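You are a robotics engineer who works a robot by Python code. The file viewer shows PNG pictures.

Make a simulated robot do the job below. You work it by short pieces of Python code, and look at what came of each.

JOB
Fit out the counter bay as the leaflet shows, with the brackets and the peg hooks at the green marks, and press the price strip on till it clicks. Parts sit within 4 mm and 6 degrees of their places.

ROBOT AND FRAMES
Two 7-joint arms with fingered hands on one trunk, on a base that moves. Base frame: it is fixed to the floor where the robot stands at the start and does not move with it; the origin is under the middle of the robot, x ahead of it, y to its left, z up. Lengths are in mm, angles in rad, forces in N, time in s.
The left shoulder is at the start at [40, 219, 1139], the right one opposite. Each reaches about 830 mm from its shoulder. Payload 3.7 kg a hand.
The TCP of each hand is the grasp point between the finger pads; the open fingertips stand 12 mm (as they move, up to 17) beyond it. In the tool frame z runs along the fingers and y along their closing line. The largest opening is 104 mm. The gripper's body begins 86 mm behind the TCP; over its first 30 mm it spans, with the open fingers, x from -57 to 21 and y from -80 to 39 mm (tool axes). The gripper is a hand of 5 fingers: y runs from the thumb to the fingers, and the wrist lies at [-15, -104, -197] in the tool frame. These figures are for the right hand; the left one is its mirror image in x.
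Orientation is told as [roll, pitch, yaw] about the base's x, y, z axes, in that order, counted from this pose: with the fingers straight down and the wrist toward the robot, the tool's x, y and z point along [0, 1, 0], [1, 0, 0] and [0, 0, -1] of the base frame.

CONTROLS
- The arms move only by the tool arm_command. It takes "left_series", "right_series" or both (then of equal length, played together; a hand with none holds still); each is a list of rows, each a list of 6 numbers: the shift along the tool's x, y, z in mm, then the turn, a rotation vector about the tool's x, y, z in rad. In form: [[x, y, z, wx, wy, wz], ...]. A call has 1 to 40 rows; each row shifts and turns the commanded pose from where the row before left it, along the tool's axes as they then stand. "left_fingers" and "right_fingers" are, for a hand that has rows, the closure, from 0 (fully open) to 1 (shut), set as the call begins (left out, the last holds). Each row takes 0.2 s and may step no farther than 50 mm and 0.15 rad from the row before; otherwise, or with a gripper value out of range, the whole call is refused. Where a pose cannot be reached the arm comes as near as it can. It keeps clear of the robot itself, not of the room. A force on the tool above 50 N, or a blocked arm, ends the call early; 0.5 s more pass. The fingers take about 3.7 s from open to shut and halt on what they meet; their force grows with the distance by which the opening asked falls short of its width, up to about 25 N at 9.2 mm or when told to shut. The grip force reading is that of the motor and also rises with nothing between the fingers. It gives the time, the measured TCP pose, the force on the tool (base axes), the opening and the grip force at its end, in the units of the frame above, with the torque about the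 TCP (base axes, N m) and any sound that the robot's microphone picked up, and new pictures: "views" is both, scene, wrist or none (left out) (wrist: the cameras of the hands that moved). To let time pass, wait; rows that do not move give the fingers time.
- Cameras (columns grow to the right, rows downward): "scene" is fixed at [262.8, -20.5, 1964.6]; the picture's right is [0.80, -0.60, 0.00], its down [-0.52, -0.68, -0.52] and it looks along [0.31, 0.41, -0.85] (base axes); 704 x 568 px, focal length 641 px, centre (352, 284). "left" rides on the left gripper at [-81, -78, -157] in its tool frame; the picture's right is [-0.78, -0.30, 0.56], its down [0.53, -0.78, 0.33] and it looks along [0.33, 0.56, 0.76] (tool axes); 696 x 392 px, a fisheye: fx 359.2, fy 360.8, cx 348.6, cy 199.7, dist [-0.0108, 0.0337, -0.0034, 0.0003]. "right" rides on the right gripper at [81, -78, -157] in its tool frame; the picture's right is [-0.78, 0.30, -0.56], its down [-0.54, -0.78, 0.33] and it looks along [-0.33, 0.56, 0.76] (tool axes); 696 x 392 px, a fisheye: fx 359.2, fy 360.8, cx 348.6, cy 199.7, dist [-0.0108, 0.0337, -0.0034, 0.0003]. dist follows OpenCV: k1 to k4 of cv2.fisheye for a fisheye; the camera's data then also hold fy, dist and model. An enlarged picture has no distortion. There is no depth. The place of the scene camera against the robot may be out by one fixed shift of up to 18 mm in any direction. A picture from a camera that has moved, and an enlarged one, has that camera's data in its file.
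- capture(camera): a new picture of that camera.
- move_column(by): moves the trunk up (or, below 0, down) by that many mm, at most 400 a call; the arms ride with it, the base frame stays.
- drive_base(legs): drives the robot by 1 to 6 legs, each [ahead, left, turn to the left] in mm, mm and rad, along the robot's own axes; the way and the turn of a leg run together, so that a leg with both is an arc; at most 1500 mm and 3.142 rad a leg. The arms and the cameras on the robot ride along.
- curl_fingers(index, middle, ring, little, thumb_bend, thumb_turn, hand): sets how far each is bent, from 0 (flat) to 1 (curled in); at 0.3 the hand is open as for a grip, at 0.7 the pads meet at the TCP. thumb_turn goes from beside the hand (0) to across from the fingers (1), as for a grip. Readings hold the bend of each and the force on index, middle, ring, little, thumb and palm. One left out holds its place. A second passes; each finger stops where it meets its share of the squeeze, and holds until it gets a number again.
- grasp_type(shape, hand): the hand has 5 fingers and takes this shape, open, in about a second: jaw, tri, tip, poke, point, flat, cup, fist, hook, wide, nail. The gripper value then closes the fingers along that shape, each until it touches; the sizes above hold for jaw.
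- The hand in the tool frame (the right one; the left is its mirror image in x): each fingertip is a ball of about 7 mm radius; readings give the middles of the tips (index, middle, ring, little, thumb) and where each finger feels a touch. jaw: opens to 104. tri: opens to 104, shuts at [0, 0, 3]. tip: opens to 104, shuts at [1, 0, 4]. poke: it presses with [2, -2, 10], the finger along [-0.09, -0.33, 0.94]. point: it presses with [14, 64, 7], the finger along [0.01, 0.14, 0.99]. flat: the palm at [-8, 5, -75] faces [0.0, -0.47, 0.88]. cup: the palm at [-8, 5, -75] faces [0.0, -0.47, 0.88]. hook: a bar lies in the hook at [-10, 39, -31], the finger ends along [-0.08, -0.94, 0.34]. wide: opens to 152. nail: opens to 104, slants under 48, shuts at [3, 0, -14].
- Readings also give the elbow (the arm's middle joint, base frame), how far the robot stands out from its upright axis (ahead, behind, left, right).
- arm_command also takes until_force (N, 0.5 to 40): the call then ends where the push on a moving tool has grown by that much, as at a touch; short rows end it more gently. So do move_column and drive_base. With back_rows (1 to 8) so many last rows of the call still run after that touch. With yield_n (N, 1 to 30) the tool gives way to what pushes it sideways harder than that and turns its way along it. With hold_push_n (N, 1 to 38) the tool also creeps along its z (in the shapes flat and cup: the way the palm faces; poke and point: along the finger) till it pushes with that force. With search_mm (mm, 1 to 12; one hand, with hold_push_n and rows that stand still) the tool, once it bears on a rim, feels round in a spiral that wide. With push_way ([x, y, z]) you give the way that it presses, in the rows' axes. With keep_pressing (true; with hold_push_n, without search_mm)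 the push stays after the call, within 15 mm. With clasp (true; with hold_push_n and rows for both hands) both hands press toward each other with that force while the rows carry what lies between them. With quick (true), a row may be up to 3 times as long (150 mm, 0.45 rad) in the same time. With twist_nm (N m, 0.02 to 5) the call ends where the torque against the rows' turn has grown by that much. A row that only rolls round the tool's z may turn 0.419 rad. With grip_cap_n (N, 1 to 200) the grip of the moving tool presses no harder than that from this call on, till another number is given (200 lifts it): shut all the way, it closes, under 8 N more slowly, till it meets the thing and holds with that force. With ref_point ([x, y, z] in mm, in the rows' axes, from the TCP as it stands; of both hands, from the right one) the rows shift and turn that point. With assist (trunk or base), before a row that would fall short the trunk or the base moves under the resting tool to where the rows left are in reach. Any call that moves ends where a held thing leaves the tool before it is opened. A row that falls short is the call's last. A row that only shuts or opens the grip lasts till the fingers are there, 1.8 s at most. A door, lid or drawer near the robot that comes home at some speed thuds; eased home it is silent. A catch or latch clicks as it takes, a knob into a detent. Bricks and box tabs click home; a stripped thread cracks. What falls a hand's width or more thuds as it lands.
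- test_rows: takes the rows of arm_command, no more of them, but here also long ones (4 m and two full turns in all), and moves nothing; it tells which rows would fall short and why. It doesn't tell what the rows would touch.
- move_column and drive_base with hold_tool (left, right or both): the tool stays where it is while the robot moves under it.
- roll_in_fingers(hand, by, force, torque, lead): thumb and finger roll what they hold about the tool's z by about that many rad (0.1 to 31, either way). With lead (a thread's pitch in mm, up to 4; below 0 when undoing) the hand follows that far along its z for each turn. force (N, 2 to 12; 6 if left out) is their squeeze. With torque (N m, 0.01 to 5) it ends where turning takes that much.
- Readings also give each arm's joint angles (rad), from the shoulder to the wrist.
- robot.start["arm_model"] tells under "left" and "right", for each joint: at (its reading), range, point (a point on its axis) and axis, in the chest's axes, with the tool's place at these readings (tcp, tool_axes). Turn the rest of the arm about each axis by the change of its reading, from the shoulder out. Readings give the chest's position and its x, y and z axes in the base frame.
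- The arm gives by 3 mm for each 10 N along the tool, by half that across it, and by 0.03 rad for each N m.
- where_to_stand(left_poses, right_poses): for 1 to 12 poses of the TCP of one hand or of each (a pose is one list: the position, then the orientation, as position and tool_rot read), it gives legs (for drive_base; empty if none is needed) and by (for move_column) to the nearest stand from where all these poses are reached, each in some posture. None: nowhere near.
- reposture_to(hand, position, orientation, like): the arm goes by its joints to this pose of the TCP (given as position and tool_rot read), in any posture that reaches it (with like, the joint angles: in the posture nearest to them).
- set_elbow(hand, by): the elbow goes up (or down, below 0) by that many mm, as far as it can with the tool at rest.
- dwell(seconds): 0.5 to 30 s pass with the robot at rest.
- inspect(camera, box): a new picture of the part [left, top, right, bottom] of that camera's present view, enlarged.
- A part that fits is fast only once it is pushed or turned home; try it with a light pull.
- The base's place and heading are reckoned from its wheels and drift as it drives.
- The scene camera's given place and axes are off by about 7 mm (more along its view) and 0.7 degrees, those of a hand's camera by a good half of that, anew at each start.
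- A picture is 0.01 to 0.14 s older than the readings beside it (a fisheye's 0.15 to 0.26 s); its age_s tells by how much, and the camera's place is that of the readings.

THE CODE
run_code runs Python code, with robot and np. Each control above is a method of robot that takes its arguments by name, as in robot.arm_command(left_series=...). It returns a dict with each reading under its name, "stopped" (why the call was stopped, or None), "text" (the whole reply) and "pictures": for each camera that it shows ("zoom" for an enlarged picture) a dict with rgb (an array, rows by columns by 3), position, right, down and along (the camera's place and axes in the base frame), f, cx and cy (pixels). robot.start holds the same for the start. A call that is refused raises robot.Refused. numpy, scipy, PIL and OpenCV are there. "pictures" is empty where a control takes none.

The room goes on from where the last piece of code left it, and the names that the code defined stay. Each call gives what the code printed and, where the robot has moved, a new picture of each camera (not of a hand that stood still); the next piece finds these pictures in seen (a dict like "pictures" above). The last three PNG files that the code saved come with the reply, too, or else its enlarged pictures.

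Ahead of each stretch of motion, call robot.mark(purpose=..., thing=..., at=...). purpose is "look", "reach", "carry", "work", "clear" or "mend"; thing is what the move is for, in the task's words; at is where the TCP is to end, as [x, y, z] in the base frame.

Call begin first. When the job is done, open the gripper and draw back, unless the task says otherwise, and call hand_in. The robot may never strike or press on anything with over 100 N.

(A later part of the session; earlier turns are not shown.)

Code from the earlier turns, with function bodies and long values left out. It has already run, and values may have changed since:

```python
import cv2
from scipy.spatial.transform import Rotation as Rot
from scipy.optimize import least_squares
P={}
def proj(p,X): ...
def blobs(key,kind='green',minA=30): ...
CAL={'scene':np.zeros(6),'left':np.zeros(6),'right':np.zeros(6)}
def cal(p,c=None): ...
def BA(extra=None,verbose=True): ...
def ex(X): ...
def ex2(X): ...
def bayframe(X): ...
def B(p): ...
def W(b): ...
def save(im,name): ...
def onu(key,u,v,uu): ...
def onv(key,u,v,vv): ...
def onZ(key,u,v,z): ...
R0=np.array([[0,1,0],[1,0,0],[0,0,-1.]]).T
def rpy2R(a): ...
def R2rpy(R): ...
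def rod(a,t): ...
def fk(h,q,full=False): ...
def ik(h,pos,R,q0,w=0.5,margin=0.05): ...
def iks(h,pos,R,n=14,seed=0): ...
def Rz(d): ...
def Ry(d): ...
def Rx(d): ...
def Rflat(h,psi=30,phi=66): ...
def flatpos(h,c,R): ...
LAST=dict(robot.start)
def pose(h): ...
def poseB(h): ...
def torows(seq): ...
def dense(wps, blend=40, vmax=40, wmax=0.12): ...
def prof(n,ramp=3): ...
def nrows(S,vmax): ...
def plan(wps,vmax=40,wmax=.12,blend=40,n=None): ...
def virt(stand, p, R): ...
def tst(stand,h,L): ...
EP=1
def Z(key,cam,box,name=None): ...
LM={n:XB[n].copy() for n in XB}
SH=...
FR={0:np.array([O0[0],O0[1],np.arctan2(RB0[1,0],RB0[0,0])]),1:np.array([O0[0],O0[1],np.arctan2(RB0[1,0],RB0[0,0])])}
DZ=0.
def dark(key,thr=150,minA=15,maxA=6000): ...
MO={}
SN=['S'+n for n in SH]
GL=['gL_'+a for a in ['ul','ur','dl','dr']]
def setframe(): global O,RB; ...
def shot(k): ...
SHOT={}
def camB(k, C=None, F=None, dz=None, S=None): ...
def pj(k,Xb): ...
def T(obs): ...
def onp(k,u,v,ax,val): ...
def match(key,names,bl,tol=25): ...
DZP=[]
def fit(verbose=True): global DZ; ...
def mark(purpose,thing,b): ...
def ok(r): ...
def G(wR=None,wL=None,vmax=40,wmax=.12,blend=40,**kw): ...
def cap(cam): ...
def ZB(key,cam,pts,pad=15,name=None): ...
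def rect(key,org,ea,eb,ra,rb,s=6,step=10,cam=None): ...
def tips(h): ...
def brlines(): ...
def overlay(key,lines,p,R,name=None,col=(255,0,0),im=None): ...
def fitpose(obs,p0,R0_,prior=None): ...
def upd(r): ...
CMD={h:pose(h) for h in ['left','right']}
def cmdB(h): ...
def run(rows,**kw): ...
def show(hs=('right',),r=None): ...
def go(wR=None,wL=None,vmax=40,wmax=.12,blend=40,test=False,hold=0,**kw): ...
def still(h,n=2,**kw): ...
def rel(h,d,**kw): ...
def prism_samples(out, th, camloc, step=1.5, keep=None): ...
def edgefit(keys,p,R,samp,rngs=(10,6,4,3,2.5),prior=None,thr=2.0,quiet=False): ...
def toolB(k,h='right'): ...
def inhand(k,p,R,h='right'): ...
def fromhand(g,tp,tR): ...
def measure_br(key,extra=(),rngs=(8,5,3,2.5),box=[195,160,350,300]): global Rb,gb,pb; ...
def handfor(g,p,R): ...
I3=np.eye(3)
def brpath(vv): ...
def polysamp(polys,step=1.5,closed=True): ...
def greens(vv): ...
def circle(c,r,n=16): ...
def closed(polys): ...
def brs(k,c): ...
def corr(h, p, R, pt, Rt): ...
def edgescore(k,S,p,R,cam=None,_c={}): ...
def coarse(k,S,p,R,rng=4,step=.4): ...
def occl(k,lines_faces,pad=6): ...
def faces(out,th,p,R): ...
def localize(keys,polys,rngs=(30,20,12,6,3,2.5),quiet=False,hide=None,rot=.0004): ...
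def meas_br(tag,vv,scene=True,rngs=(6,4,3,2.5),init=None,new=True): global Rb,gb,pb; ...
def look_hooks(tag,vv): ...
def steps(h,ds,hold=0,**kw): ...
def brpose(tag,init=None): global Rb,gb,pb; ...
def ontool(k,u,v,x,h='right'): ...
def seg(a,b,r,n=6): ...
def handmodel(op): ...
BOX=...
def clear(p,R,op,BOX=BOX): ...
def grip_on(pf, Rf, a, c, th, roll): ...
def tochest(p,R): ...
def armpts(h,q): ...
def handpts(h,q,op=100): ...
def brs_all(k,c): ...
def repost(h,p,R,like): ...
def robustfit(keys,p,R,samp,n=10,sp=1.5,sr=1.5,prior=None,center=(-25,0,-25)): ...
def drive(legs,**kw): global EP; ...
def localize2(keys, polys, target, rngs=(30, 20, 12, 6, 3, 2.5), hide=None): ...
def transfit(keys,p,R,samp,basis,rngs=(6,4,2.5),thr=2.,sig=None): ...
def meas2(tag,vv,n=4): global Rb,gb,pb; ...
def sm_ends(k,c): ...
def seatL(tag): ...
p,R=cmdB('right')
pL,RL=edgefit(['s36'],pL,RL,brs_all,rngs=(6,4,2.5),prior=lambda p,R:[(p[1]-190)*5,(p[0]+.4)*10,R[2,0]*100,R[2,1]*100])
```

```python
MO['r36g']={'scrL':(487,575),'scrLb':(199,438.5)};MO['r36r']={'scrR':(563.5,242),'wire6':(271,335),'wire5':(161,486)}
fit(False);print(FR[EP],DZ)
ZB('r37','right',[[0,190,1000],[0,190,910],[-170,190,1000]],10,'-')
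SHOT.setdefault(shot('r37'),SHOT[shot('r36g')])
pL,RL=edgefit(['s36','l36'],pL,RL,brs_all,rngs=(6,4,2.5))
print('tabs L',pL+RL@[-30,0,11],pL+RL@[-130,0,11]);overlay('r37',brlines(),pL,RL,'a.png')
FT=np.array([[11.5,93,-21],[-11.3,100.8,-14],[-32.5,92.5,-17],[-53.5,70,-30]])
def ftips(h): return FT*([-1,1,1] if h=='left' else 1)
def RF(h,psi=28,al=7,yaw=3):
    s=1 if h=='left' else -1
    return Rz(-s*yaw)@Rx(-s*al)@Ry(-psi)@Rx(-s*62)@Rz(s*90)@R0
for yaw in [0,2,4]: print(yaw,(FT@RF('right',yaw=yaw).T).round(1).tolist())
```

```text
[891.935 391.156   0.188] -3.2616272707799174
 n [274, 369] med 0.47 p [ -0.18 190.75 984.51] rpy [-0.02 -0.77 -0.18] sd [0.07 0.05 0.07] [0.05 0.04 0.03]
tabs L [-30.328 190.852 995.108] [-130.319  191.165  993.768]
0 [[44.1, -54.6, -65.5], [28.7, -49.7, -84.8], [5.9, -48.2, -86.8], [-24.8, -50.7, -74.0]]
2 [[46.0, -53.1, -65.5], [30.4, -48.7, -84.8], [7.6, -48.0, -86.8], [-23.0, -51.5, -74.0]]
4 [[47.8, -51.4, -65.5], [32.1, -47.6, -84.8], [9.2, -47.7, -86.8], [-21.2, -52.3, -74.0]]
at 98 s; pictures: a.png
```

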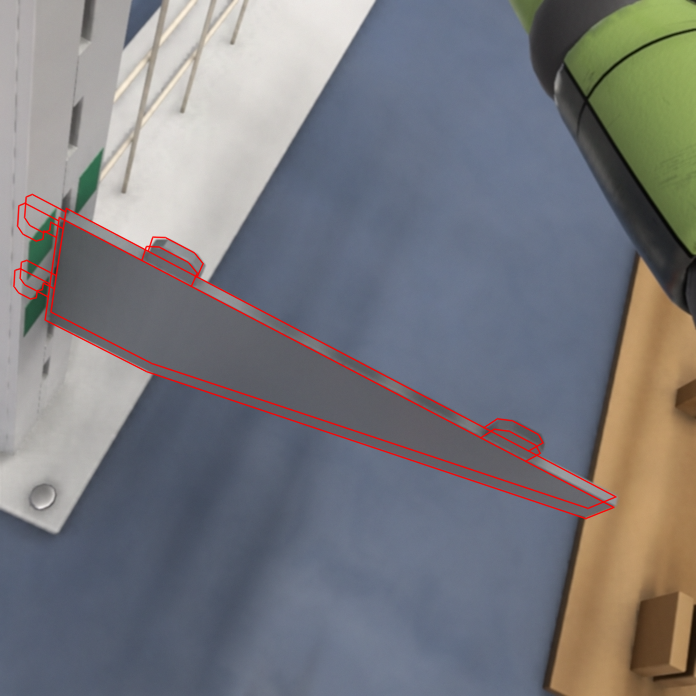

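```python
STALE={shot(k) for k in ['r1_sh','l1_sh','r2_gr','r4_gl','r5_gr','r22g']}
def fit(verbose=True):
    global DZ
    cams=['scene','left','right'];keys=[k for k in MO if MO[k]];eps=sorted(FR)
    shots=sorted({shot(k) for k in keys if P[k]['cam']!='scene'})
    D={k:(np.array([LM[n] for n in MO[k]]),np.array([MO[k][n] for n in MO[k]])) for k in keys}
    def un(x):
        C={c:x[6*i:6*i+6] for i,c in enumerate(cams)};F={e:x[19+3*i:22+3*i] for i,e in enumerate(eps)};j=19+3*len(eps)
        return C,F,x[18],{s:x[j+6*i:j+6*i+6] for i,s in enumerate(shots)}
    x=np.concatenate([CAL[c] for c in cams]+[[DZ]]+[FR[e] for e in eps]+[SHOT.get(s,np.zeros(6)) for s in shots])
    def f(x):
        C,F,dz,S=un(x)
        r=[(proj(camB(k,C,F,dz,S),D[k][0])-D[k][1]).ravel()/(.5+P[k]['f']/4000) for k in keys];n=sum(map(len,r))
        r.append(C['scene']/np.array([11,11,14,.009,.009,.009]))
        for c in ['left','right']: r.append(C[c]/np.array([2.5,2.5,4,.005,.005,.005]))
        for s in shots: r.append(S[s]/np.array([1,1,1,.002,.002,.002])/(2.5 if s in STALE else 1))
        for e in eps[2:]: r.append((F[e]-F[e-1])/np.array([2,2,.003]))
        for a,sg in DZP: r.append([(dz-a)/sg])
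        return np.concatenate(r),n
    for it in range(4):
        r0,n=f(x);J=np.stack([(f(x+1e-5*e)[0]-r0)/1e-5 for e in np.eye(len(x))],1);w=np.ones(len(r0));w[:n]=1/np.sqrt(1+(r0[:n]/2)**2) if it else 1
        H=J.T@(w[:,None]*J);x=x-np.linalg.solve(H,J.T@(w*r0))
    C,F,DZ,S=un(x);CAL.update(C);FR.update(F);SHOT.update(S);setframe();sC,sF,sz,_=un(np.sqrt(np.diag(np.linalg.inv(H))))
    print('frame',FR[EP],sF[EP],'dz',round(DZ,2),round(sz,2))
    if verbose:
        for c in cams: print(c,CAL[c][:3],np.degrees(CAL[c][3:]),'sd',sC[c][:3])
        print({k:round(float(np.sqrt(((pj(k,D[k][0])-D[k][1])**2).mean())),1) for k in keys})
        for s_ in shots: print(s_[0],np.array(s_[1:4]),S[s_][:3].round(2),(1000*S[s_][3:]).round(1))
fit()
pL,RL=edgefit(['s36','l36'],pL,RL,brs_all,rngs=(6,4,2.5));show(['right','left'])
```

```text
frame [892.006 392.194   0.19 ] [1.24  1.284 0.002] dz -1.58 1.4
scene [13.838  8.72  -5.469] [-0.062 -0.183  0.35 ] sd [1.625 1.96  1.304]
left [-0.372 -1.658  6.522] [ 0.153 -0.16   0.003] sd [1.405 1.192 1.454]
right [1.259 1.683 1.179] [-0.123 -0.096  0.161] sd [1.034 1.047 1.339]
{'s_ul': 0.2, 'l_ul': 0.3, 'r_bay': 0.1, 's_ur': 0.4, 'r_ur': 0.3, 'l_bay': 0.2, 'l_ur': 0.4, 'r_ul': 0.3, 's_hk': 0.4, 'l_hk': 0.5, 'r_hk': 0.3, 'r_br': 1.0, 'l_br': 0.6, 's_br': 0.5, 's_dv': 0.7, 'r_dv': 0.8, 'l_dv': 0.8, 's_shr': 0.3, 'r_sh': 0.5, 'l_shr': 0.4, 's_shl': 0.1, 'l_sh': 0.3, 'r1_sh': 0.2, 'l1_sh': 0.1, 'r1_ul': 0.4, 'r2_gr': 0.1, 'r2_sh': 0.3, 'r2_sc': 0.4, 'r3_gr': 0.2, 'r3_sh': 0.1, 'r4_gl': 0.7, 'r4_hk': 0.6, 'r5_gr': 0.1, 'r5_sh': 0.2, 'r22g': 0.2, 'r22s': 0.2, 'r23g': 0.2, 'r23': 0.7, 'l29': 0.1, 'l31': 0.1, 'l36': 0.5, 'l36s': 0.1, 'r36g': 1.0, 'r36r': 2.5}
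left [ 229.  300. 1386.] [-0.02  0.28  0.18] [-0.5 -0.3 -0.7]
left [ 293.  839. 1469.] [ 0.6  -0.26  0.02] [-0.1 -0.1 -1.2]
left [ 314.  842. 1470.] [-0.05 -0.39  0.14] [ 0.8 -0.4 -0.7]
left [ 331.  845. 1469.] [-0.41 -0.36  0.2 ] [ 0.8 -0.5  1.5]
left [ 332.  846. 1470.] [ 0.33  0.24 -0.11] [-0.7  0.7  0.1]
right [ 279.  121. 1476.] [ 0.32 -0.14 -0.24] [-1.3  0.7 -0.2]
right [ 355.  447. 1028.] [-0.61 -1.55  1.33] [ 0.2 -1.5  3.1]
right [364. 452. 935.] [-0.05 -0.22 -0.12] [-0.5 -0.7  1.5]
right [ 376.  672. 1561.] [ 0.43 -1.29 -0.06] [-0.8  1.9  1.3]
right [ 429.  444. 1082.] [-0.13  0.69  0.6 ] [ 0.9 -0.6  0. ]
right [ 509.  452. 1091.] [ 0.31 -0.42  0.81] [-2.   0.9  1.4]
right [ 510.  451. 1039.] [-0.16  0.51 -0.51] [-0.2 -1.1 -0.1]
right [ 749.  641. 1157.] [-0.19  1.16  1.08] [ 2.6  4.2 -0.2]
right [ 787.  670. 1202.] [0.13 0.34 0.35] [ 1.6 -0.  -1.6]
 n [273, 369] med 0.46 p [ -0.25 190.71 984.58] rpy [-0.01 -0.77 -0.19] sd [0.07 0.05 0.07] [0.05 0.04 0.03]
  right p [ -84.7  193.2 1041.8] err [ 0.3  0.7 -0.9] rpy [ 13.8  -6.3 -86.6] F [0.5 0.4 0.1] M [-0.02  0.   -0.02] w 0.1 ff [0.0, 0.0, 0.1, 0.1, 0.1, 0.0] q [ 1.53 -0.11 -1.53  0.84  0.82 -2.    2.37]
  left p [-388.5  632.  1314.1] err [2.4 3.3 0.5] rpy [-0.2  0.1  0.2] F [ 0.8 -0.2 -0.4] M [ 0.    0.01 -0.01] w 0.0 ff [0.0, 0.1, 0.0, 0.0, 0.1, 0.0] q [ 0.54  1.93  0.31  1.97  1.97 -1.6   0.48]
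at 98 s; pictures: none, as the robot has not moved
```

```python
Rr,Rl=RF('right',yaw=2),RF('left',yaw=2)
def shands(c,gap=0):
    # c: middle of the shelf's underside
    c=np.array(c,float);return (c+[-11,-210+44.7-gap,71],Rr),(c+[-11,210-44.7+gap,71],Rl)
c0=np.array([-310,480,834.7]);c1=np.array([-90,0.7,983.5])
a1=shands(c0+[0,0,60],22);a2=shands(c0,16)
seq=[shands(c0,-5),shands(c0+[0,0,90],-5),shands([-305,330,1035],-5),shands([-150,30,1035],-5),shands(c1+[0,0,25],-5),shands(c1+[3,0,-3],-5),shands(c1,20),shands(c1+[-20,0,60],20)]
p,R=cmdB('right')
wr=[(p+[-40,-30,15],Rz(10)@Rx(20)@R),([-240,240,1050],Rr),a1[0],a2[0]]
wl=[([-330,650,1130],Rz(60)@Rx(-10)@Ry(35)@R0),a1[1],a2[1]]
r=robot.test_rows(right_series=torows([cmdB('right')]+[(np.array(a,float),b) for a,b in wr]+[s[0] for s in seq]));print(r['text'].split('\n')[0])
r=robot.test_rows(left_series=torows([cmdB('left')]+[(np.array(a,float),b) for a,b in wl]+[s[1] for s in seq]));print(r['text'].split('\n')[0])
go(wr,wl,test=2)
def sim(h,w,every=3):
    q=np.array(LAST[h+'_joint angles']);pl=plan([cmdB(h)]+[(np.array(a,float),b) for a,b in w])
    for i,(p_,R_) in enumerate(pl):
        q,e=ik(h,*tochest(p_,R_),q,margin=0.0)
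        if i%every==0 or i==len(pl)-1: print(h,i,p_.round(0),q.round(2),round(e,1),'elbow',armpts(h,q)[3].round(0))
sim('right',wr+[s[0] for s in seq],4);sim('left',wl+[s[1] for s in seq],4)
```

```text
every row is in reach
left hand would fall short: row 7, 8, 9, 10, 11 (row 7: the arm would meet the other arm; short by 18.0 mm and 0.0 rad; the last pose is in reach with the trunk moved by -200.0 mm; with assist the robot looks for a place from which the rows are in reach)
20 rows: ['every row is in reach']
right 0 [ -85.  193. 1043.] [ 1.53 -0.12 -1.53  0.83  0.82 -2.    2.37] 0.0 elbow [-340.   87. 1217.]
right 4 [-118.  169. 1055.] [ 1.5   0.23 -1.36  1.36  0.96 -1.97  2.44] 0.0 elbow [-340.  -24. 1210.]
right 8 [-173.  195. 1055.] [ 1.31  0.5  -1.15  1.81  1.06 -1.74  2.6 ] 0.0 elbow [-373. -104. 1162.]
right 12 [-230.  233. 1050.] [ 1.02  0.68 -1.    2.11  1.03 -1.34  2.69] 0.0 elbow [-428. -155. 1102.]
right 16 [-316.  290.  965.] [ 0.71  0.6  -1.16  2.27  0.59 -1.23  2.88] 0.0 elbow [-469. -134. 1028.]
right 20 [-321.  317.  977.] [ 0.73  0.5  -1.17  2.26  0.56 -1.32  2.92] 0.0 elbow [-454. -104. 1020.]
right 24 [-317.  208. 1078.] [ 0.88  0.86 -0.85  2.46  1.07 -1.34  2.82] 0.0 elbow [-476. -200. 1099.]
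right 28 [-266.   73. 1106.] [ 0.78  1.26 -0.61  2.21  1.57 -1.13  2.28] 0.0 elbow [-565. -268. 1164.]
right 32 [-194.  -66. 1106.] [ 0.79  1.27 -0.54  1.68  1.82 -1.26  1.72] 0.0 elbow [-567. -270. 1168.]
right 36 [-100. -160. 1068.] [ 1.1   0.94 -0.64  0.88  1.68 -1.47  1.25] 0.0 elbow [-470. -219. 1155.]
right 40 [-121. -185. 1114.] [ 1.18  1.01 -0.63  0.9   1.69 -1.58  1.27] 0.0 elbow [-481. -231. 1175.]
left 0 [-391.  629. 1314.] [ 0.56  1.92  0.3   1.99  1.97 -1.61  0.49] 0.0 elbow [-697.  765. 1335.]
left 4 [-374.  635. 1263.] [ 0.51  1.9   0.17  2.01  1.91 -1.59  0.76] 0.0 elbow [-688.  768. 1331.]
left 8 [-349.  643. 1188.] [ 0.34  1.88  0.04  1.98  1.87 -1.52  1.13] 0.0 elbow [-668.  770. 1328.]
left 12 [-329.  653. 1106.] [ 0.3   1.82 -0.2   1.89  1.91 -1.36  1.36] 0.0 elbow [-656.  777. 1305.]
left 16 [-323.  664. 1000.] [ 0.47  1.8  -0.9   1.77  2.36 -0.83  1.  ] 0.0 elbow [-669.  781. 1286.]
left 20 [-321.  640.  931.] [ 0.45  1.67 -1.08  1.72  2.56 -0.64  0.8 ] 0.0 elbow [-651.  786. 1246.]
left 24 [-319.  566. 1051.] [ 0.39  1.89 -0.76  2.08  2.39 -0.62  1.28] 0.0 elbow [-672.  774. 1313.]
left 28 [-286.  433. 1106.] [-0.28  2.17  0.06  2.27  2.33 -0.32  1.8 ] 0.0 elbow [-584.  730. 1396.]
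left 32 [-214.  293. 1106.] [-0.76  2.57  0.6   2.07  1.75 -0.21  2.72] 0.0 elbow [-453.  632. 1414.]
left 36 [-125.  173. 1090.] [-1.15  2.57  1.07  1.83  1.57 -0.48  2.76] 73.4 elbow [-398.  627. 1332.]
left 40 [-118.  186. 1106.] [-1.15  2.57  1.09  1.78  1.65 -0.51  2.68] 62.2 elbow [-398.  627. 1332.]
left 41 [-121.  186. 1114.] [-1.15  2.57  1.12  1.78  1.65 -0.53  2.68] 58.6 elbow [-398.  627. 1333.]
at 98 s; pictures: scene
```

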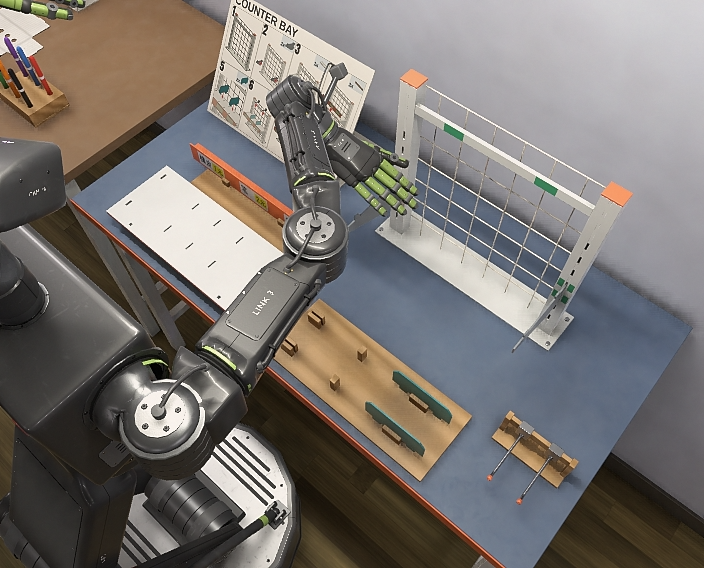

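```python
wr=[(p+[-50,-35,20],Rz(10)@Rx(20)@R),([-265,235,1045],Rr),a1[0],a2[0]]
wl=[([-370,640,1230],Rz(25)@Ry(15)@R0),([-335,655,1100],Rl),a1[1],a2[1]]
r=robot.test_rows(right_series=torows([cmdB('right')]+[(np.array(a,float),b) for a,b in wr]+[s[0] for s in seq]),left_series=torows([cmdB('left')]+[(np.array(a,float),b) for a,b in wl]+[s[1] for s in seq]));print([l for l in r['text'].split('\n') if 'fingertips' not in l])
OBST={'brL':([-166,188,914],[0,193,996]),'brR':([-166,-192,914],[0,-187,996]),'upL':([0,172,800],[35,208,1228]),'upR':([0,-208,800],[35,-172,1228]),'strip':([-151,270,810],[-126,690,861]),'shelf':([-397,270,834.7],[-223,690,846.7]),'table':BOX['table'],'fblk':BOX['fblk'],'nblk':BOX['nblk'],'board':BOX['board']}
def flatmodel(h):
    S=sum([seg(t,[t[0]*.75-3,30,-60],8) for t in FT],[])+seg([46,52,-44.5],[25,-10,-90],11)+seg([-15,-71,-153],[-15,-104,-197],42)+seg([81,-78,-157],[20,-85,-165],25)
    S=np.array(S);S[:,0]*=-1 if h=='left' else 1;return S
def pathclear(h,w,S,obst,start=None):
    out={}
    for p_,R_ in plan([start or cmdB(h)]+[(np.array(a,float),b) for a,b in w],vmax=8,wmax=.024):
        Q=S[:,:3]@R_.T+p_
        for b,(lo,hi) in obst.items(): out[b]=min(out.get(b,1e9),round(float((np.linalg.norm(Q-np.clip(Q,lo,hi),axis=1)-S[:,3]).min())))
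    return {k:v for k,v in out.items() if v<60}
print(pathclear('right',wr,flatmodel('right'),OBST),pathclear('left',wl,flatmodel('left'),OBST))
print('leaflet',T([('scene0',375,70),('left0',184,122)]),onp('scene0',331,195,2,802),onp('scene0',207,110,2,802))
go(wr,wl,test=2)
```

```text
['every row is in reach']
{'brL': 38, 'upL': 42, 'shelf': 13, 'table': 9, 'fblk': 56, 'nblk': 54, 'board': 44} {'shelf': 13, 'table': 9}
leaflet (array([ 141.092,  374.653, 1059.489]), array([0.599, 0.599])) [-14.532 369.911 802.   ] [-14.741 794.736 802.   ]
23 rows: ['every row is in reach']
at 98 s; pictures: scene
```

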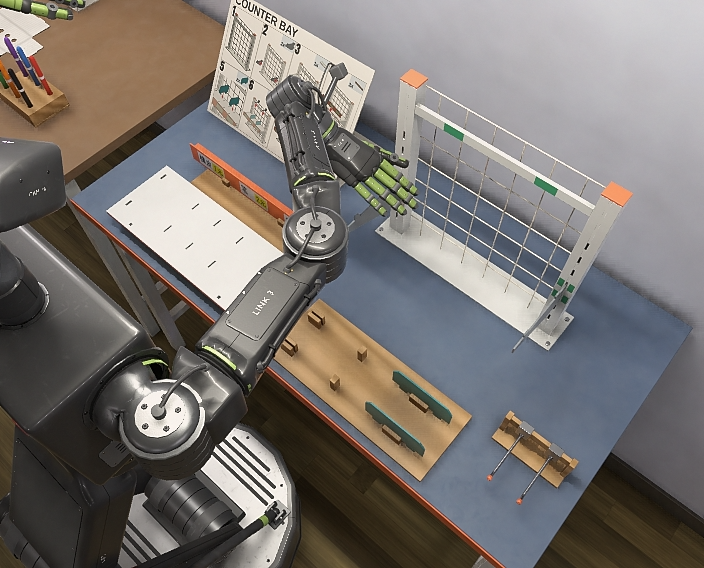

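```python
CMD['left']=(pose('left')[0]-[0,0,.3],CMD['left'][1])
a2=shands(c0+[0,0,5],16)
wr[-1]=a2[0];wl[-1]=a2[1]
r=G(wr,wl,hold=3);tips('right');tips('left')
def shpts(c,names=None): return np.array([np.array(c)+[u+90,v,12] for n,(u,v) in SH.items() if names is None or n in names])
ZB('r38','right',shpts(c0,['br','fr','pr','d3b','d3f','d1b','d1f']),25,'a.png');match('r38',SN,dark('r38',160),25)
ZB('l38','left',shpts(c0,['bl','fl','pl','d3b','d3f','d1b','d1f']),25,'b.png');match('l38',SN,dark('l38',140),25)
```

```text
t 104.5 stopped: None []
  right p [-321.2  298.5  911.9] err [-0.2 -0.2  1.2] rpy [ 56.7  56.1 -39.9] F [-0.1  0.1 -0.2] M [ 0.01  0.04 -0.03] w 0.1 ff [0.0, 0.1, 0.0, 0.0, 0.0, 0.1] q [ 0.42  0.51 -1.    2.17  0.45 -1.2   2.66]
  left p [-322.4  660.4  912.7] err [-1.4 -0.9  2. ] rpy [-56.8  56.4  40. ] F [-0.  0.  0.] M [-0.   -0.02  0.02] w 0.0 ff [0.1, 0.0, 0.0, 0.0, 0.1, 0.0] q [ 0.73  1.62 -1.37  1.63  2.57 -0.69  0.74]
right [[12.5, 93.6, -21.3], [-10.7, 105.5, -19.7], [-31.5, 97.4, -24.2], [-54.2, 76.7, -36.5], [40.6, 56.2, -47.1]] [0.01, 0.0, 0.0, 0.0, 0.7, 0.0] 0.1 {}
left [[-12.4, 96.1, -24.1], [10.3, 105.4, -20.1], [31.5, 98.4, -24.1], [54.2, 72.7, -33.2], [-40.7, 56.3, -47.3]] [0.0, 0.0, 0.0, 0.02, 0.7, 0.0] 0.0 {}
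r38 Sfl [ 0.6 -4.9] 113; r38 Sbr [ 1.6 -9.2] 760; r38 Spr [ 1.9 -9.2] 324; r38 Sd1b [ 0.5 -5.6] 145; r38 Sd2b [ 0.5 -6.7] 214; r38 Sd3b [ 0.9 -7.4] 315; r38 Sd1f [ 0.6 -6.2] 153; r38 Sd2f [ 1.  -6.8] 231; r38 Sd3f [ 1.2 -7.9] 346; 
l38 Sbl [-3.7  6.5] 827; l38 Spl [-5.1  8. ] 349; l38 Sd1b [-2.4  6.4] 352; l38 Sd2b [-1.7  6.1] 237; l38 Sd3b [-1.4  5.9] 166; l38 Sd1f [-3.1  7. ] 379; l38 Sd2f [-2.5  6.7] 257; l38 Sd3f [-1.9  6.4] 183;
at 105 s; pictures: scene, right, left, a.png, b.png
```

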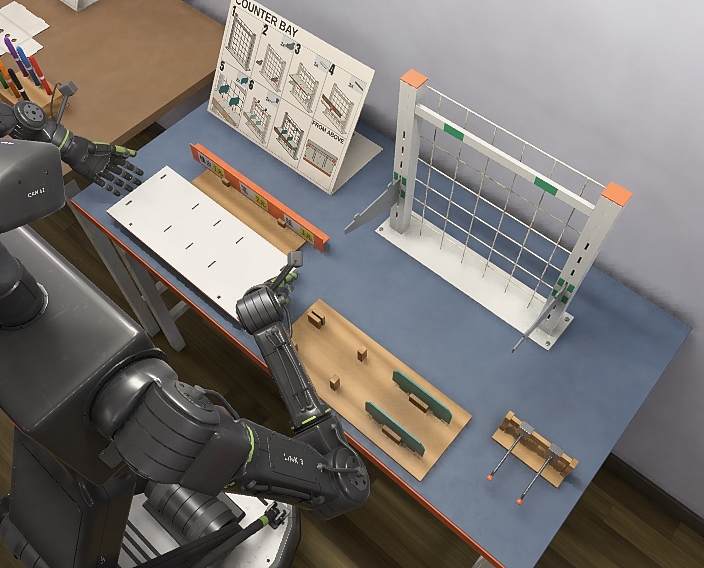

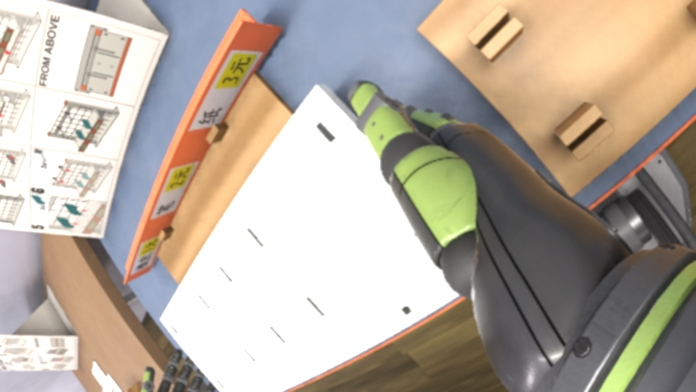

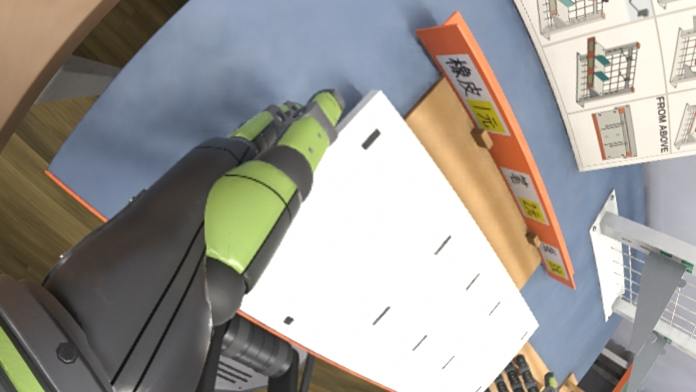

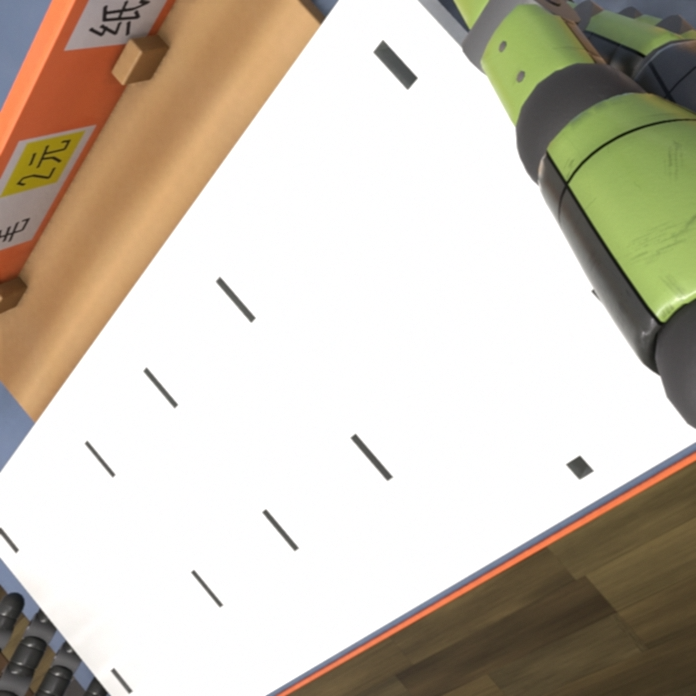

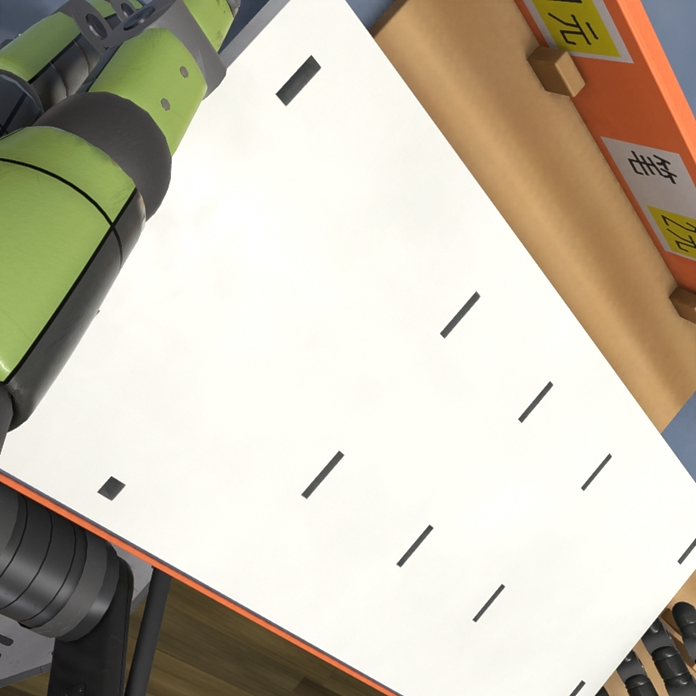

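```python
fit(False);print([ (k,SHOT[shot(k)][:3].round(1),(1000*SHOT[shot(k)][3:]).round(1)) for k in ['r38','l38']]);show(['right','left'])
FT=np.array([[12.4,96,-24],[-10.5,105.5,-20],[-31.5,98,-24.1],[-54.2,76.7,-36.5]])
for al,yaw in [(12,0),(12,1)]:
    R=RF('right',30,al,yaw);Q=FT@R.T;d=R@[0,.88,.47];print(Q.round(1).tolist(),d, 'at edge',[(q+d*((Q[2,2]+18)-q[2])/d[2]).round(1) for q in Q])
ZB('s39','scene',list(np.concatenate(greens(190)))+[[-190,190,970]],12,'-');ZB('l39','left',[[0,190,1000],[0,190,910],[-170,190,1000],LM['scrL']],10,'-')
pL,RL=edgefit(['s39','l36'],pL,RL,brs_all,rngs=(6,4,2.5));overlay('l39',brlines(),pL,RL,'a.png');
```

```text
frame [892.405 391.478   0.19 ] [0.953 0.81  0.001] dz -2.66 0.76
[('r38', array([-0. ,  1.1, -0.3]), array([-0.7,  1.1,  0.2])), ('l38', array([ 0.4, -1.1,  1.2]), array([ 1.3, -0.3, -0.6]))]
  right p [-321.4  299.3  913. ] err [-0.2 -0.2  1.2] rpy [ 56.7  56.1 -39.9] F [ 0.5 -0.3 -0.2] M [ 0.01  0.04 -0.03] w 0.1 ff [0.0, 0.1, 0.0, 0.0, 0.0, 0.1] q [ 0.42  0.51 -1.    2.17  0.45 -1.2   2.66]
  left p [-322.6  661.2  913.8] err [-1.4 -0.9  2. ] rpy [-56.8  56.4  40. ] F [-0.  -0.6  0.3] M [-0.   -0.02  0.02] w 0.0 ff [0.1, 0.0, 0.0, 0.0, 0.1, 0.0] q [ 0.73  1.62 -1.37  1.63  2.57 -0.69  0.74]
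[[47.5, -52.9, -70.0], [32.8, -49.5, -90.1], [10.3, -49.0, -93.1], [-21.6, -52.0, -83.5]] [ 0.499  0.181 -0.845] at edge [array([ 50.5, -51.8, -75.1]), array([ 24. , -52.8, -75.1]), array([ -0.3, -52.9, -75.1]), array([-26.6, -53.8, -75.1])]
[[48.4, -52.0, -70.0], [33.6, -49.0, -90.1], [11.2, -48.8, -93.1], [-20.7, -52.4, -83.5]] [ 0.496  0.19  -0.845] at edge [array([ 51.4, -50.9, -75.1]), array([ 24.9, -52.3, -75.1]), array([  0.6, -52.9, -75.1]), array([-25.7, -54.3, -75.1])]
 n [375, 369] med 0.3 p [ -0.18 190.71 984.48] rpy [-0.02 -0.72 -0.23] sd [0.06 0.04 0.06] [0.05 0.04 0.02]
at 105 s; pictures: a.png
```

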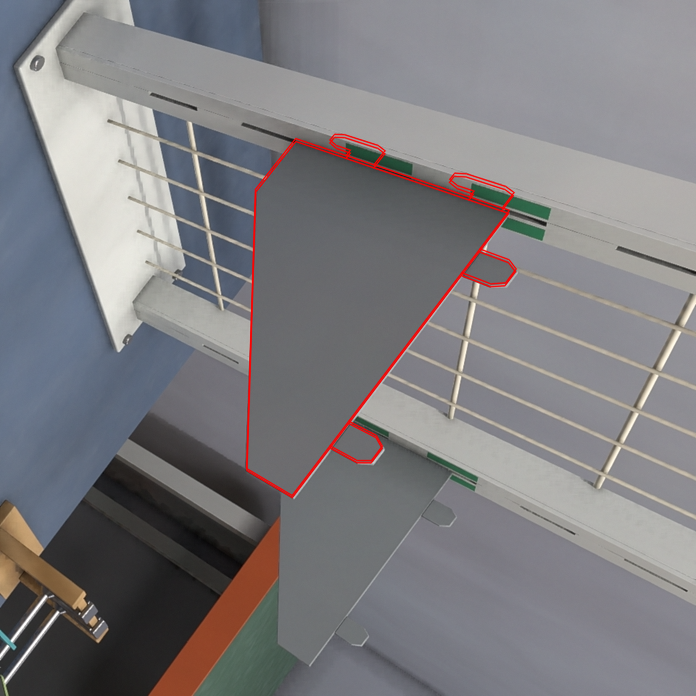

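```python
Rr,Rl=RF('right',30,12,0),RF('left',30,12,0)
def shands(c,gap=0):
    c=np.array(c,float);return (c+[-12,-210+45.3-gap,74.5],Rr),(c+[-12,210-45.3+gap,74],Rl)
seq=[shands(c0,-5),shands(c0+[0,0,90],-5),shands([-305,330,1035],-5),shands([-150,30,1035],-5),shands(c1+[0,0,25],-5),shands(c1+[3,0,-3],-5),shands(c1,12),shands(c1+[-20,0,60],12)]
r=robot.test_rows(right_series=torows([cmdB('right')]+[s[0] for s in seq]),left_series=torows([cmdB('left')]+[s[1] for s in seq]));print([l for l in r['text'].split('\n') if 'fingertips' not in l])
if ok(r):
    a,b=shands(c0,5),shands(c0,-4)
    r=G([a[0],b[0]],[a[1],b[1]],vmax=4,wmax=.03,blend=2,hold=4,until_force=14);tips('right');tips('left')
```

```text
['every row is in reach']
t 107.6 stopped: None []
  right p [-320.2  317.8  909.9] err [ 1.8 -1.5  0.7] rpy [ 66.6  57.6 -34. ] F [-0.3 -1.2  0.4] M [-0.08 -0.01  0.01] w 0.1 ff [0.6, 0.1, 0.0, 0.5, 0.1, 0.1] q [ 0.3   0.44 -0.96  2.14  0.34 -1.1   2.65]
  left p [-324.2  641.4  909.5] err [-2.2  0.7  0.8] rpy [-66.   57.5  34.5] F [-0.1  2.   0.2] M [ 0.12 -0.03  0.02] w 95.9 ff [0.5, 0.0, 0.0, 2.4, 0.0, 0.0] q [ 0.71  1.62 -1.43  1.67  2.76 -0.61  0.6 ]
right [[12.4, 98.7, -28.1], [-10.7, 105.5, -19.7], [-31.5, 97.4, -24.2], [-55.2, 78.0, -36.9], [40.6, 56.2, -47.1]] [0.0, 0.0, 0.0, 0.0, 0.7, 0.0] 0.0 {'right_touch': [[11.3, 97.0, -21.7], None, None, [-53.4, 67.4, -38.4], None]}
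left [[-10.2, 95.0, -23.5], [10.3, 105.4, -20.1], [31.5, 98.4, -24.1], [55.4, 73.8, -32.9], [-40.7, 56.3, -47.3]] [0.01, 0.0, 0.0, 0.02, 0.7, 0.0] 0.1 {'left_touch': [[-10.7, 93.2, -18.2], None, None, [53.1, 65.6, -32.9], None]}
at 108 s; pictures: scene, right, left
```

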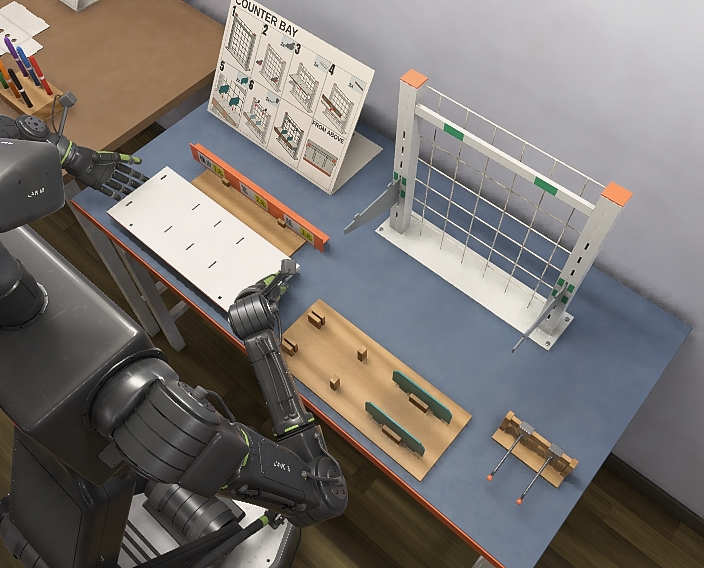

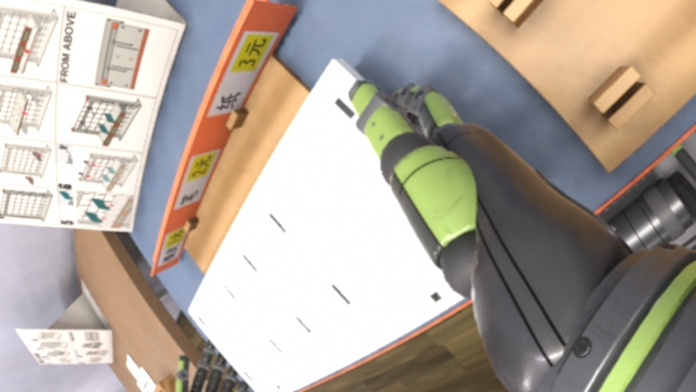

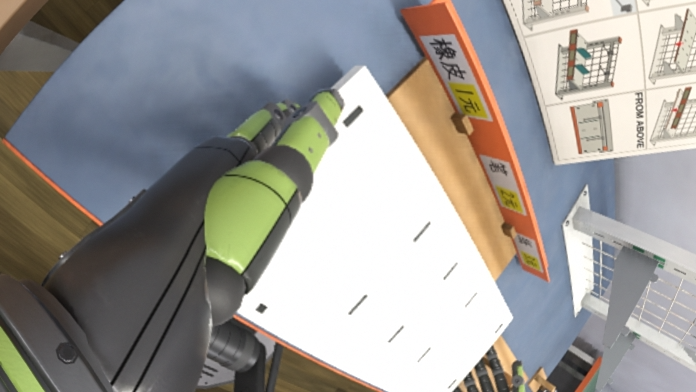

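```python
b=shands(c0,-9)
r=G([b[0]],[b[1]],vmax=2.5,hold=4,until_force=14);tips('right');tips('left')
```

```text
t 109.3 stopped: None []
  right p [-321.7  320.4  907.6] err [ 0.3 -3.9 -1.6] rpy [ 65.4  57.1 -35.4] F [ 0.4 -5.8 -0.8] M [-0.42 -0.01 -0.2 ] w 0.1 ff [5.3, 0.1, 0.0, 1.7, 0.0, 0.0] q [ 0.3   0.42 -0.96  2.14  0.32 -1.13  2.65]
  left p [-323.7  638.2  911. ] err [-1.7  2.5  2.3] rpy [-65.4  57.3  35.5] F [-0.3  4.4 -0.6] M [0.37 0.01 0.14] w 0.0 ff [4.1, 0.0, 0.0, 1.5, 0.0, 0.0] q [ 0.7   1.62 -1.42  1.69  2.75 -0.59  0.61]
right [[12.0, 97.2, -25.6], [-10.7, 105.5, -19.7], [-31.5, 97.4, -24.2], [-55.7, 76.6, -35.6], [40.6, 56.2, -47.1]] [0.0, 0.0, 0.0, 0.0, 0.7, 0.0] 0.0 {'right_touch': [[11.8, 96.3, -22.1], None, None, [-54.0, 66.7, -38.9], None]}
left [[-11.6, 97.3, -26.9], [11.1, 106.0, -19.1], [31.5, 98.4, -24.1], [55.5, 75.7, -36.2], [-40.7, 56.3, -47.3]] [0.0, 0.01, 0.0, 0.0, 0.7, 0.0] 0.0 {'left_touch': [[-12.2, 95.9, -21.5], None, None, [54.5, 68.3, -37.4], None]}
at 109 s; pictures: scene, left
```

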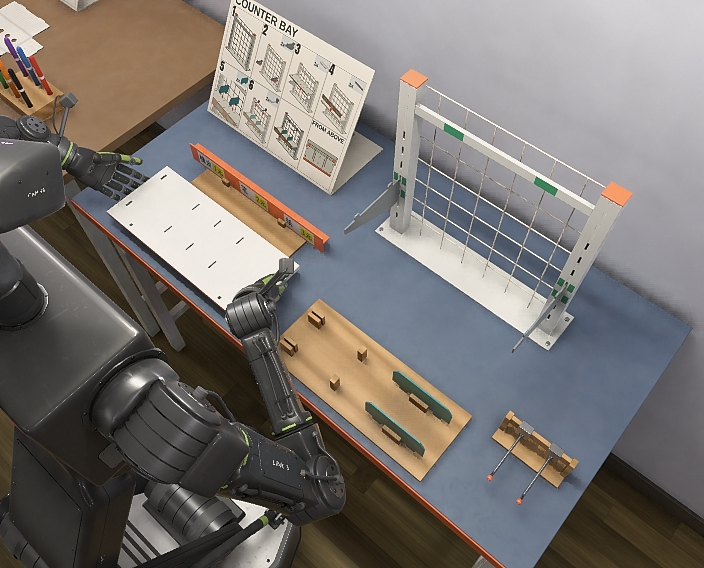

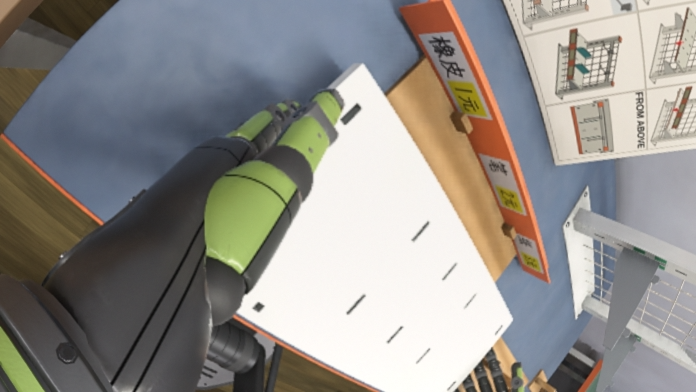

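```python
Rr,Rl=RF('right',30,14,0),RF('left',30,14,0)
def shands(c,gap=0):
    c=np.array(c,float);return (c+[-12,-210+42.7-gap,76],Rr),(c+[-12,210-42.7+gap,75.5],Rl)
GAP=-15.5
b=shands(c0,GAP)
r=G([b[0]],[b[1]],vmax=2.5,hold=2,until_force=14)
mark('carry','shelf',shands(c1)[0][0])
b=shands(c0+[0,0,12],GAP)
r=G([b[0]],[b[1]],vmax=4,hold=5);tips('right');tips('left')
def slotpoly(n):
    u,v=SH[n];a,b=(8.2,2.6) if n in('bl','fl','br','fr') else (3.45,3.45) if n[0]=='p' else (10.8,1.85)
    return [(u+90-a,v-b,12),(u+90+a,v-b,12),(u+90+a,v+b,12),(u+90-a,v+b,12)]
SHL=closed([slotpoly(n) for n in SH]+[[(-87,-210,12),(87,-210,12),(87,210,12),(-87,210,12)]])
def meas_shelf(tag,p,R,cams=('scene','right','left'),prior=None,tol=25):
    obs=[];ims=[]
    for cam in cams:
        ns={'scene':list(SH),'right':['br','fr','pr','d3b','d3f','d1b','d1f'],'left':['bl','fl','pl','d3b','d3f','d1b','d1f']}[cam];k=tag+cam[0]
        M={n:np.array([SH[n][0]+90,SH[n][1],12]) for n in SH}
        ZB(k,cam,[p+R@M[n] for n in ns],25 if cam!='scene' else 12,'-')
        g=P[k]['rgb'].mean(2);uv=pj(k,[p+R@[10,35,12]])[0].astype(int);bl=np.array(dark(k,np.percentile(g,85)*.62))
        for n in SH:
            q=pj(k,[p+R@M[n]])[0];d=np.linalg.norm(bl[:,:2]-q,axis=1);i=d.argmin()
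            A=cv2.contourArea(pj(k,np.array(slotpoly(n))@R.T+p).astype('f4'))
            if d[i]<tol and .72<bl[i,2]/A<1.3: obs.append((k,M[n],bl[i,0],bl[i,1]))
    print({c:sum(o[0]==tag+c[0] for o in obs) for c in cams})
    return obs
def shelfpose(obs,p,R):
    # the shelf's pose, with the hand cameras' places free within their reading noise
    ks=sorted({o[0] for o in obs});hk=[k for k in ks if P[k]['cam']!='scene'];base={k:SHOT.get(shot(k),np.zeros(6)).copy() for k in hk}
    def f(x):
        R2=Rot.from_rotvec(x[3:6]).as_matrix()@R;S={shot(k):x[6+6*i:12+6*i] for i,k in enumerate(hk)};r=[]
        for k in ks:
            o=[a for a in obs if a[0]==k];r.append((proj(camB(k,S=S),np.array([a[1] for a in o])@R2.T+x[:3])-[a[2:] for a in o]).ravel()/.5)
        for k in hk:
            r.append(S[shot(k)]/[1,1,1,.002,.002,.002])
            for k2 in MO:
                if MO[k2] and shot(k2)==shot(k): r.append((proj(camB(k2,S=S),[LM[n] for n in MO[k2]])-list(MO[k2].values())).ravel()/(.5+P[k2]['f']/4000))
        return np.concatenate(r)
    s=least_squares(f,np.r_[p,np.zeros(3+6*len(hk))],x_scale='jac',loss='soft_l1',f_scale=2)
    for i,k in enumerate(hk): SHOT[shot(k)]=s.x[6+6*i:12+6*i]
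    R2=Rot.from_rotvec(s.x[3:6]).as_matrix()@R;sd=np.sqrt(np.diag(np.linalg.inv(s.jac.T@s.jac)))
    print(' shelf',s.x[:3].round(2),Rot.from_matrix(R2).as_euler('xyz',degrees=True).round(2),'sd',sd[:3].round(2),np.degrees(sd[3:6]).round(2),'rms',np.sqrt((s.fun**2).mean()).round(2));return s.x[:3],R2
ps,Rs=shelfpose(meas_shelf('h40',c0+[0,0,10],I3),c0+[0,0,10],I3)
```

```text
t 110.6 stopped: None []
  right p [-318.7  320.9  907.5] err [ 3.3 -7.3 -3.2] rpy [ 66.5  57.2 -35.1] F [ -0.2 -13.    0.7] M [-0.94 -0.04 -0.32] w 0.1 ff [9.1, 0.1, 0.3, 3.5, 0.0, 0.0] q [ 0.29  0.42 -0.96  2.14  0.3  -1.12  2.66]
  left p [-322.5  637.6  911.5] err [-0.5  5.8  1.3] rpy [-66.3  58.1  34.8] F [-0.9 11.8 -1.2] M [0.8  0.11 0.14] w 96.3 ff [5.7, 0.1, 0.0, 6.3, 0.0, 0.0] q [ 0.7   1.62 -1.42  1.68  2.77 -0.6   0.61]
t 113.3 stopped: None []
  right p [-320.8  320.1  919.3] err [ 1.2 -8.1 -3.4] rpy [ 66.3  57.6 -35.2] F [ -0.1 -14.1  -3.2] M [-0.71  0.06 -0.46] w 95.9 ff [11.0, 0.0, 0.0, 2.0, 0.1, 0.0] q [ 0.3   0.41 -0.94  2.17  0.32 -1.15  2.66]
  left p [-323.7  640.9  922.3] err [-1.7  9.1  0.1] rpy [-66.1  58.   35.7] F [ 0.3 13.8 -3.1] M [0.75 0.06 0.35] w 0.0 ff [9.2, 0.1, 0.0, 3.7, 0.0, 0.1] q [ 0.71  1.65 -1.4   1.71  2.74 -0.6   0.65]
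right [[11.4, 96.5, -24.9], [-10.7, 105.5, -19.7], [-32.7, 97.2, -24.2], [-55.0, 75.7, -36.1], [40.6, 56.2, -47.1]] [0.01, 0.0, 0.0, 0.0, 0.7, 0.0] 0.1 {'right_touch': [[12.0, 94.1, -20.2], None, None, [-53.1, 67.2, -38.2], None]}
left [[-11.7, 95.5, -24.5], [11.4, 103.9, -18.1], [32.8, 97.2, -23.5], [55.2, 75.8, -35.8], [-40.7, 56.3, -47.3]] [0.0, 0.02, 0.0, 0.0, 0.7, 0.0] 0.2 {'left_touch': [[-12.3, 93.8, -18.8], None, None, [54.1, 70.1, -35.9], None]}
{'scene': 10, 'right': 8, 'left': 9}
 shelf [-310.32  480.18  845.94] [ 0.01 -0.89  0.16] sd [0.22 0.44 0.6 ] [0.07 0.11 0.04] rms 0.7
at 114 s; pictures: scene, right, left, 376_zoom.png, 378_zoom.png, 380_zoom.png
```

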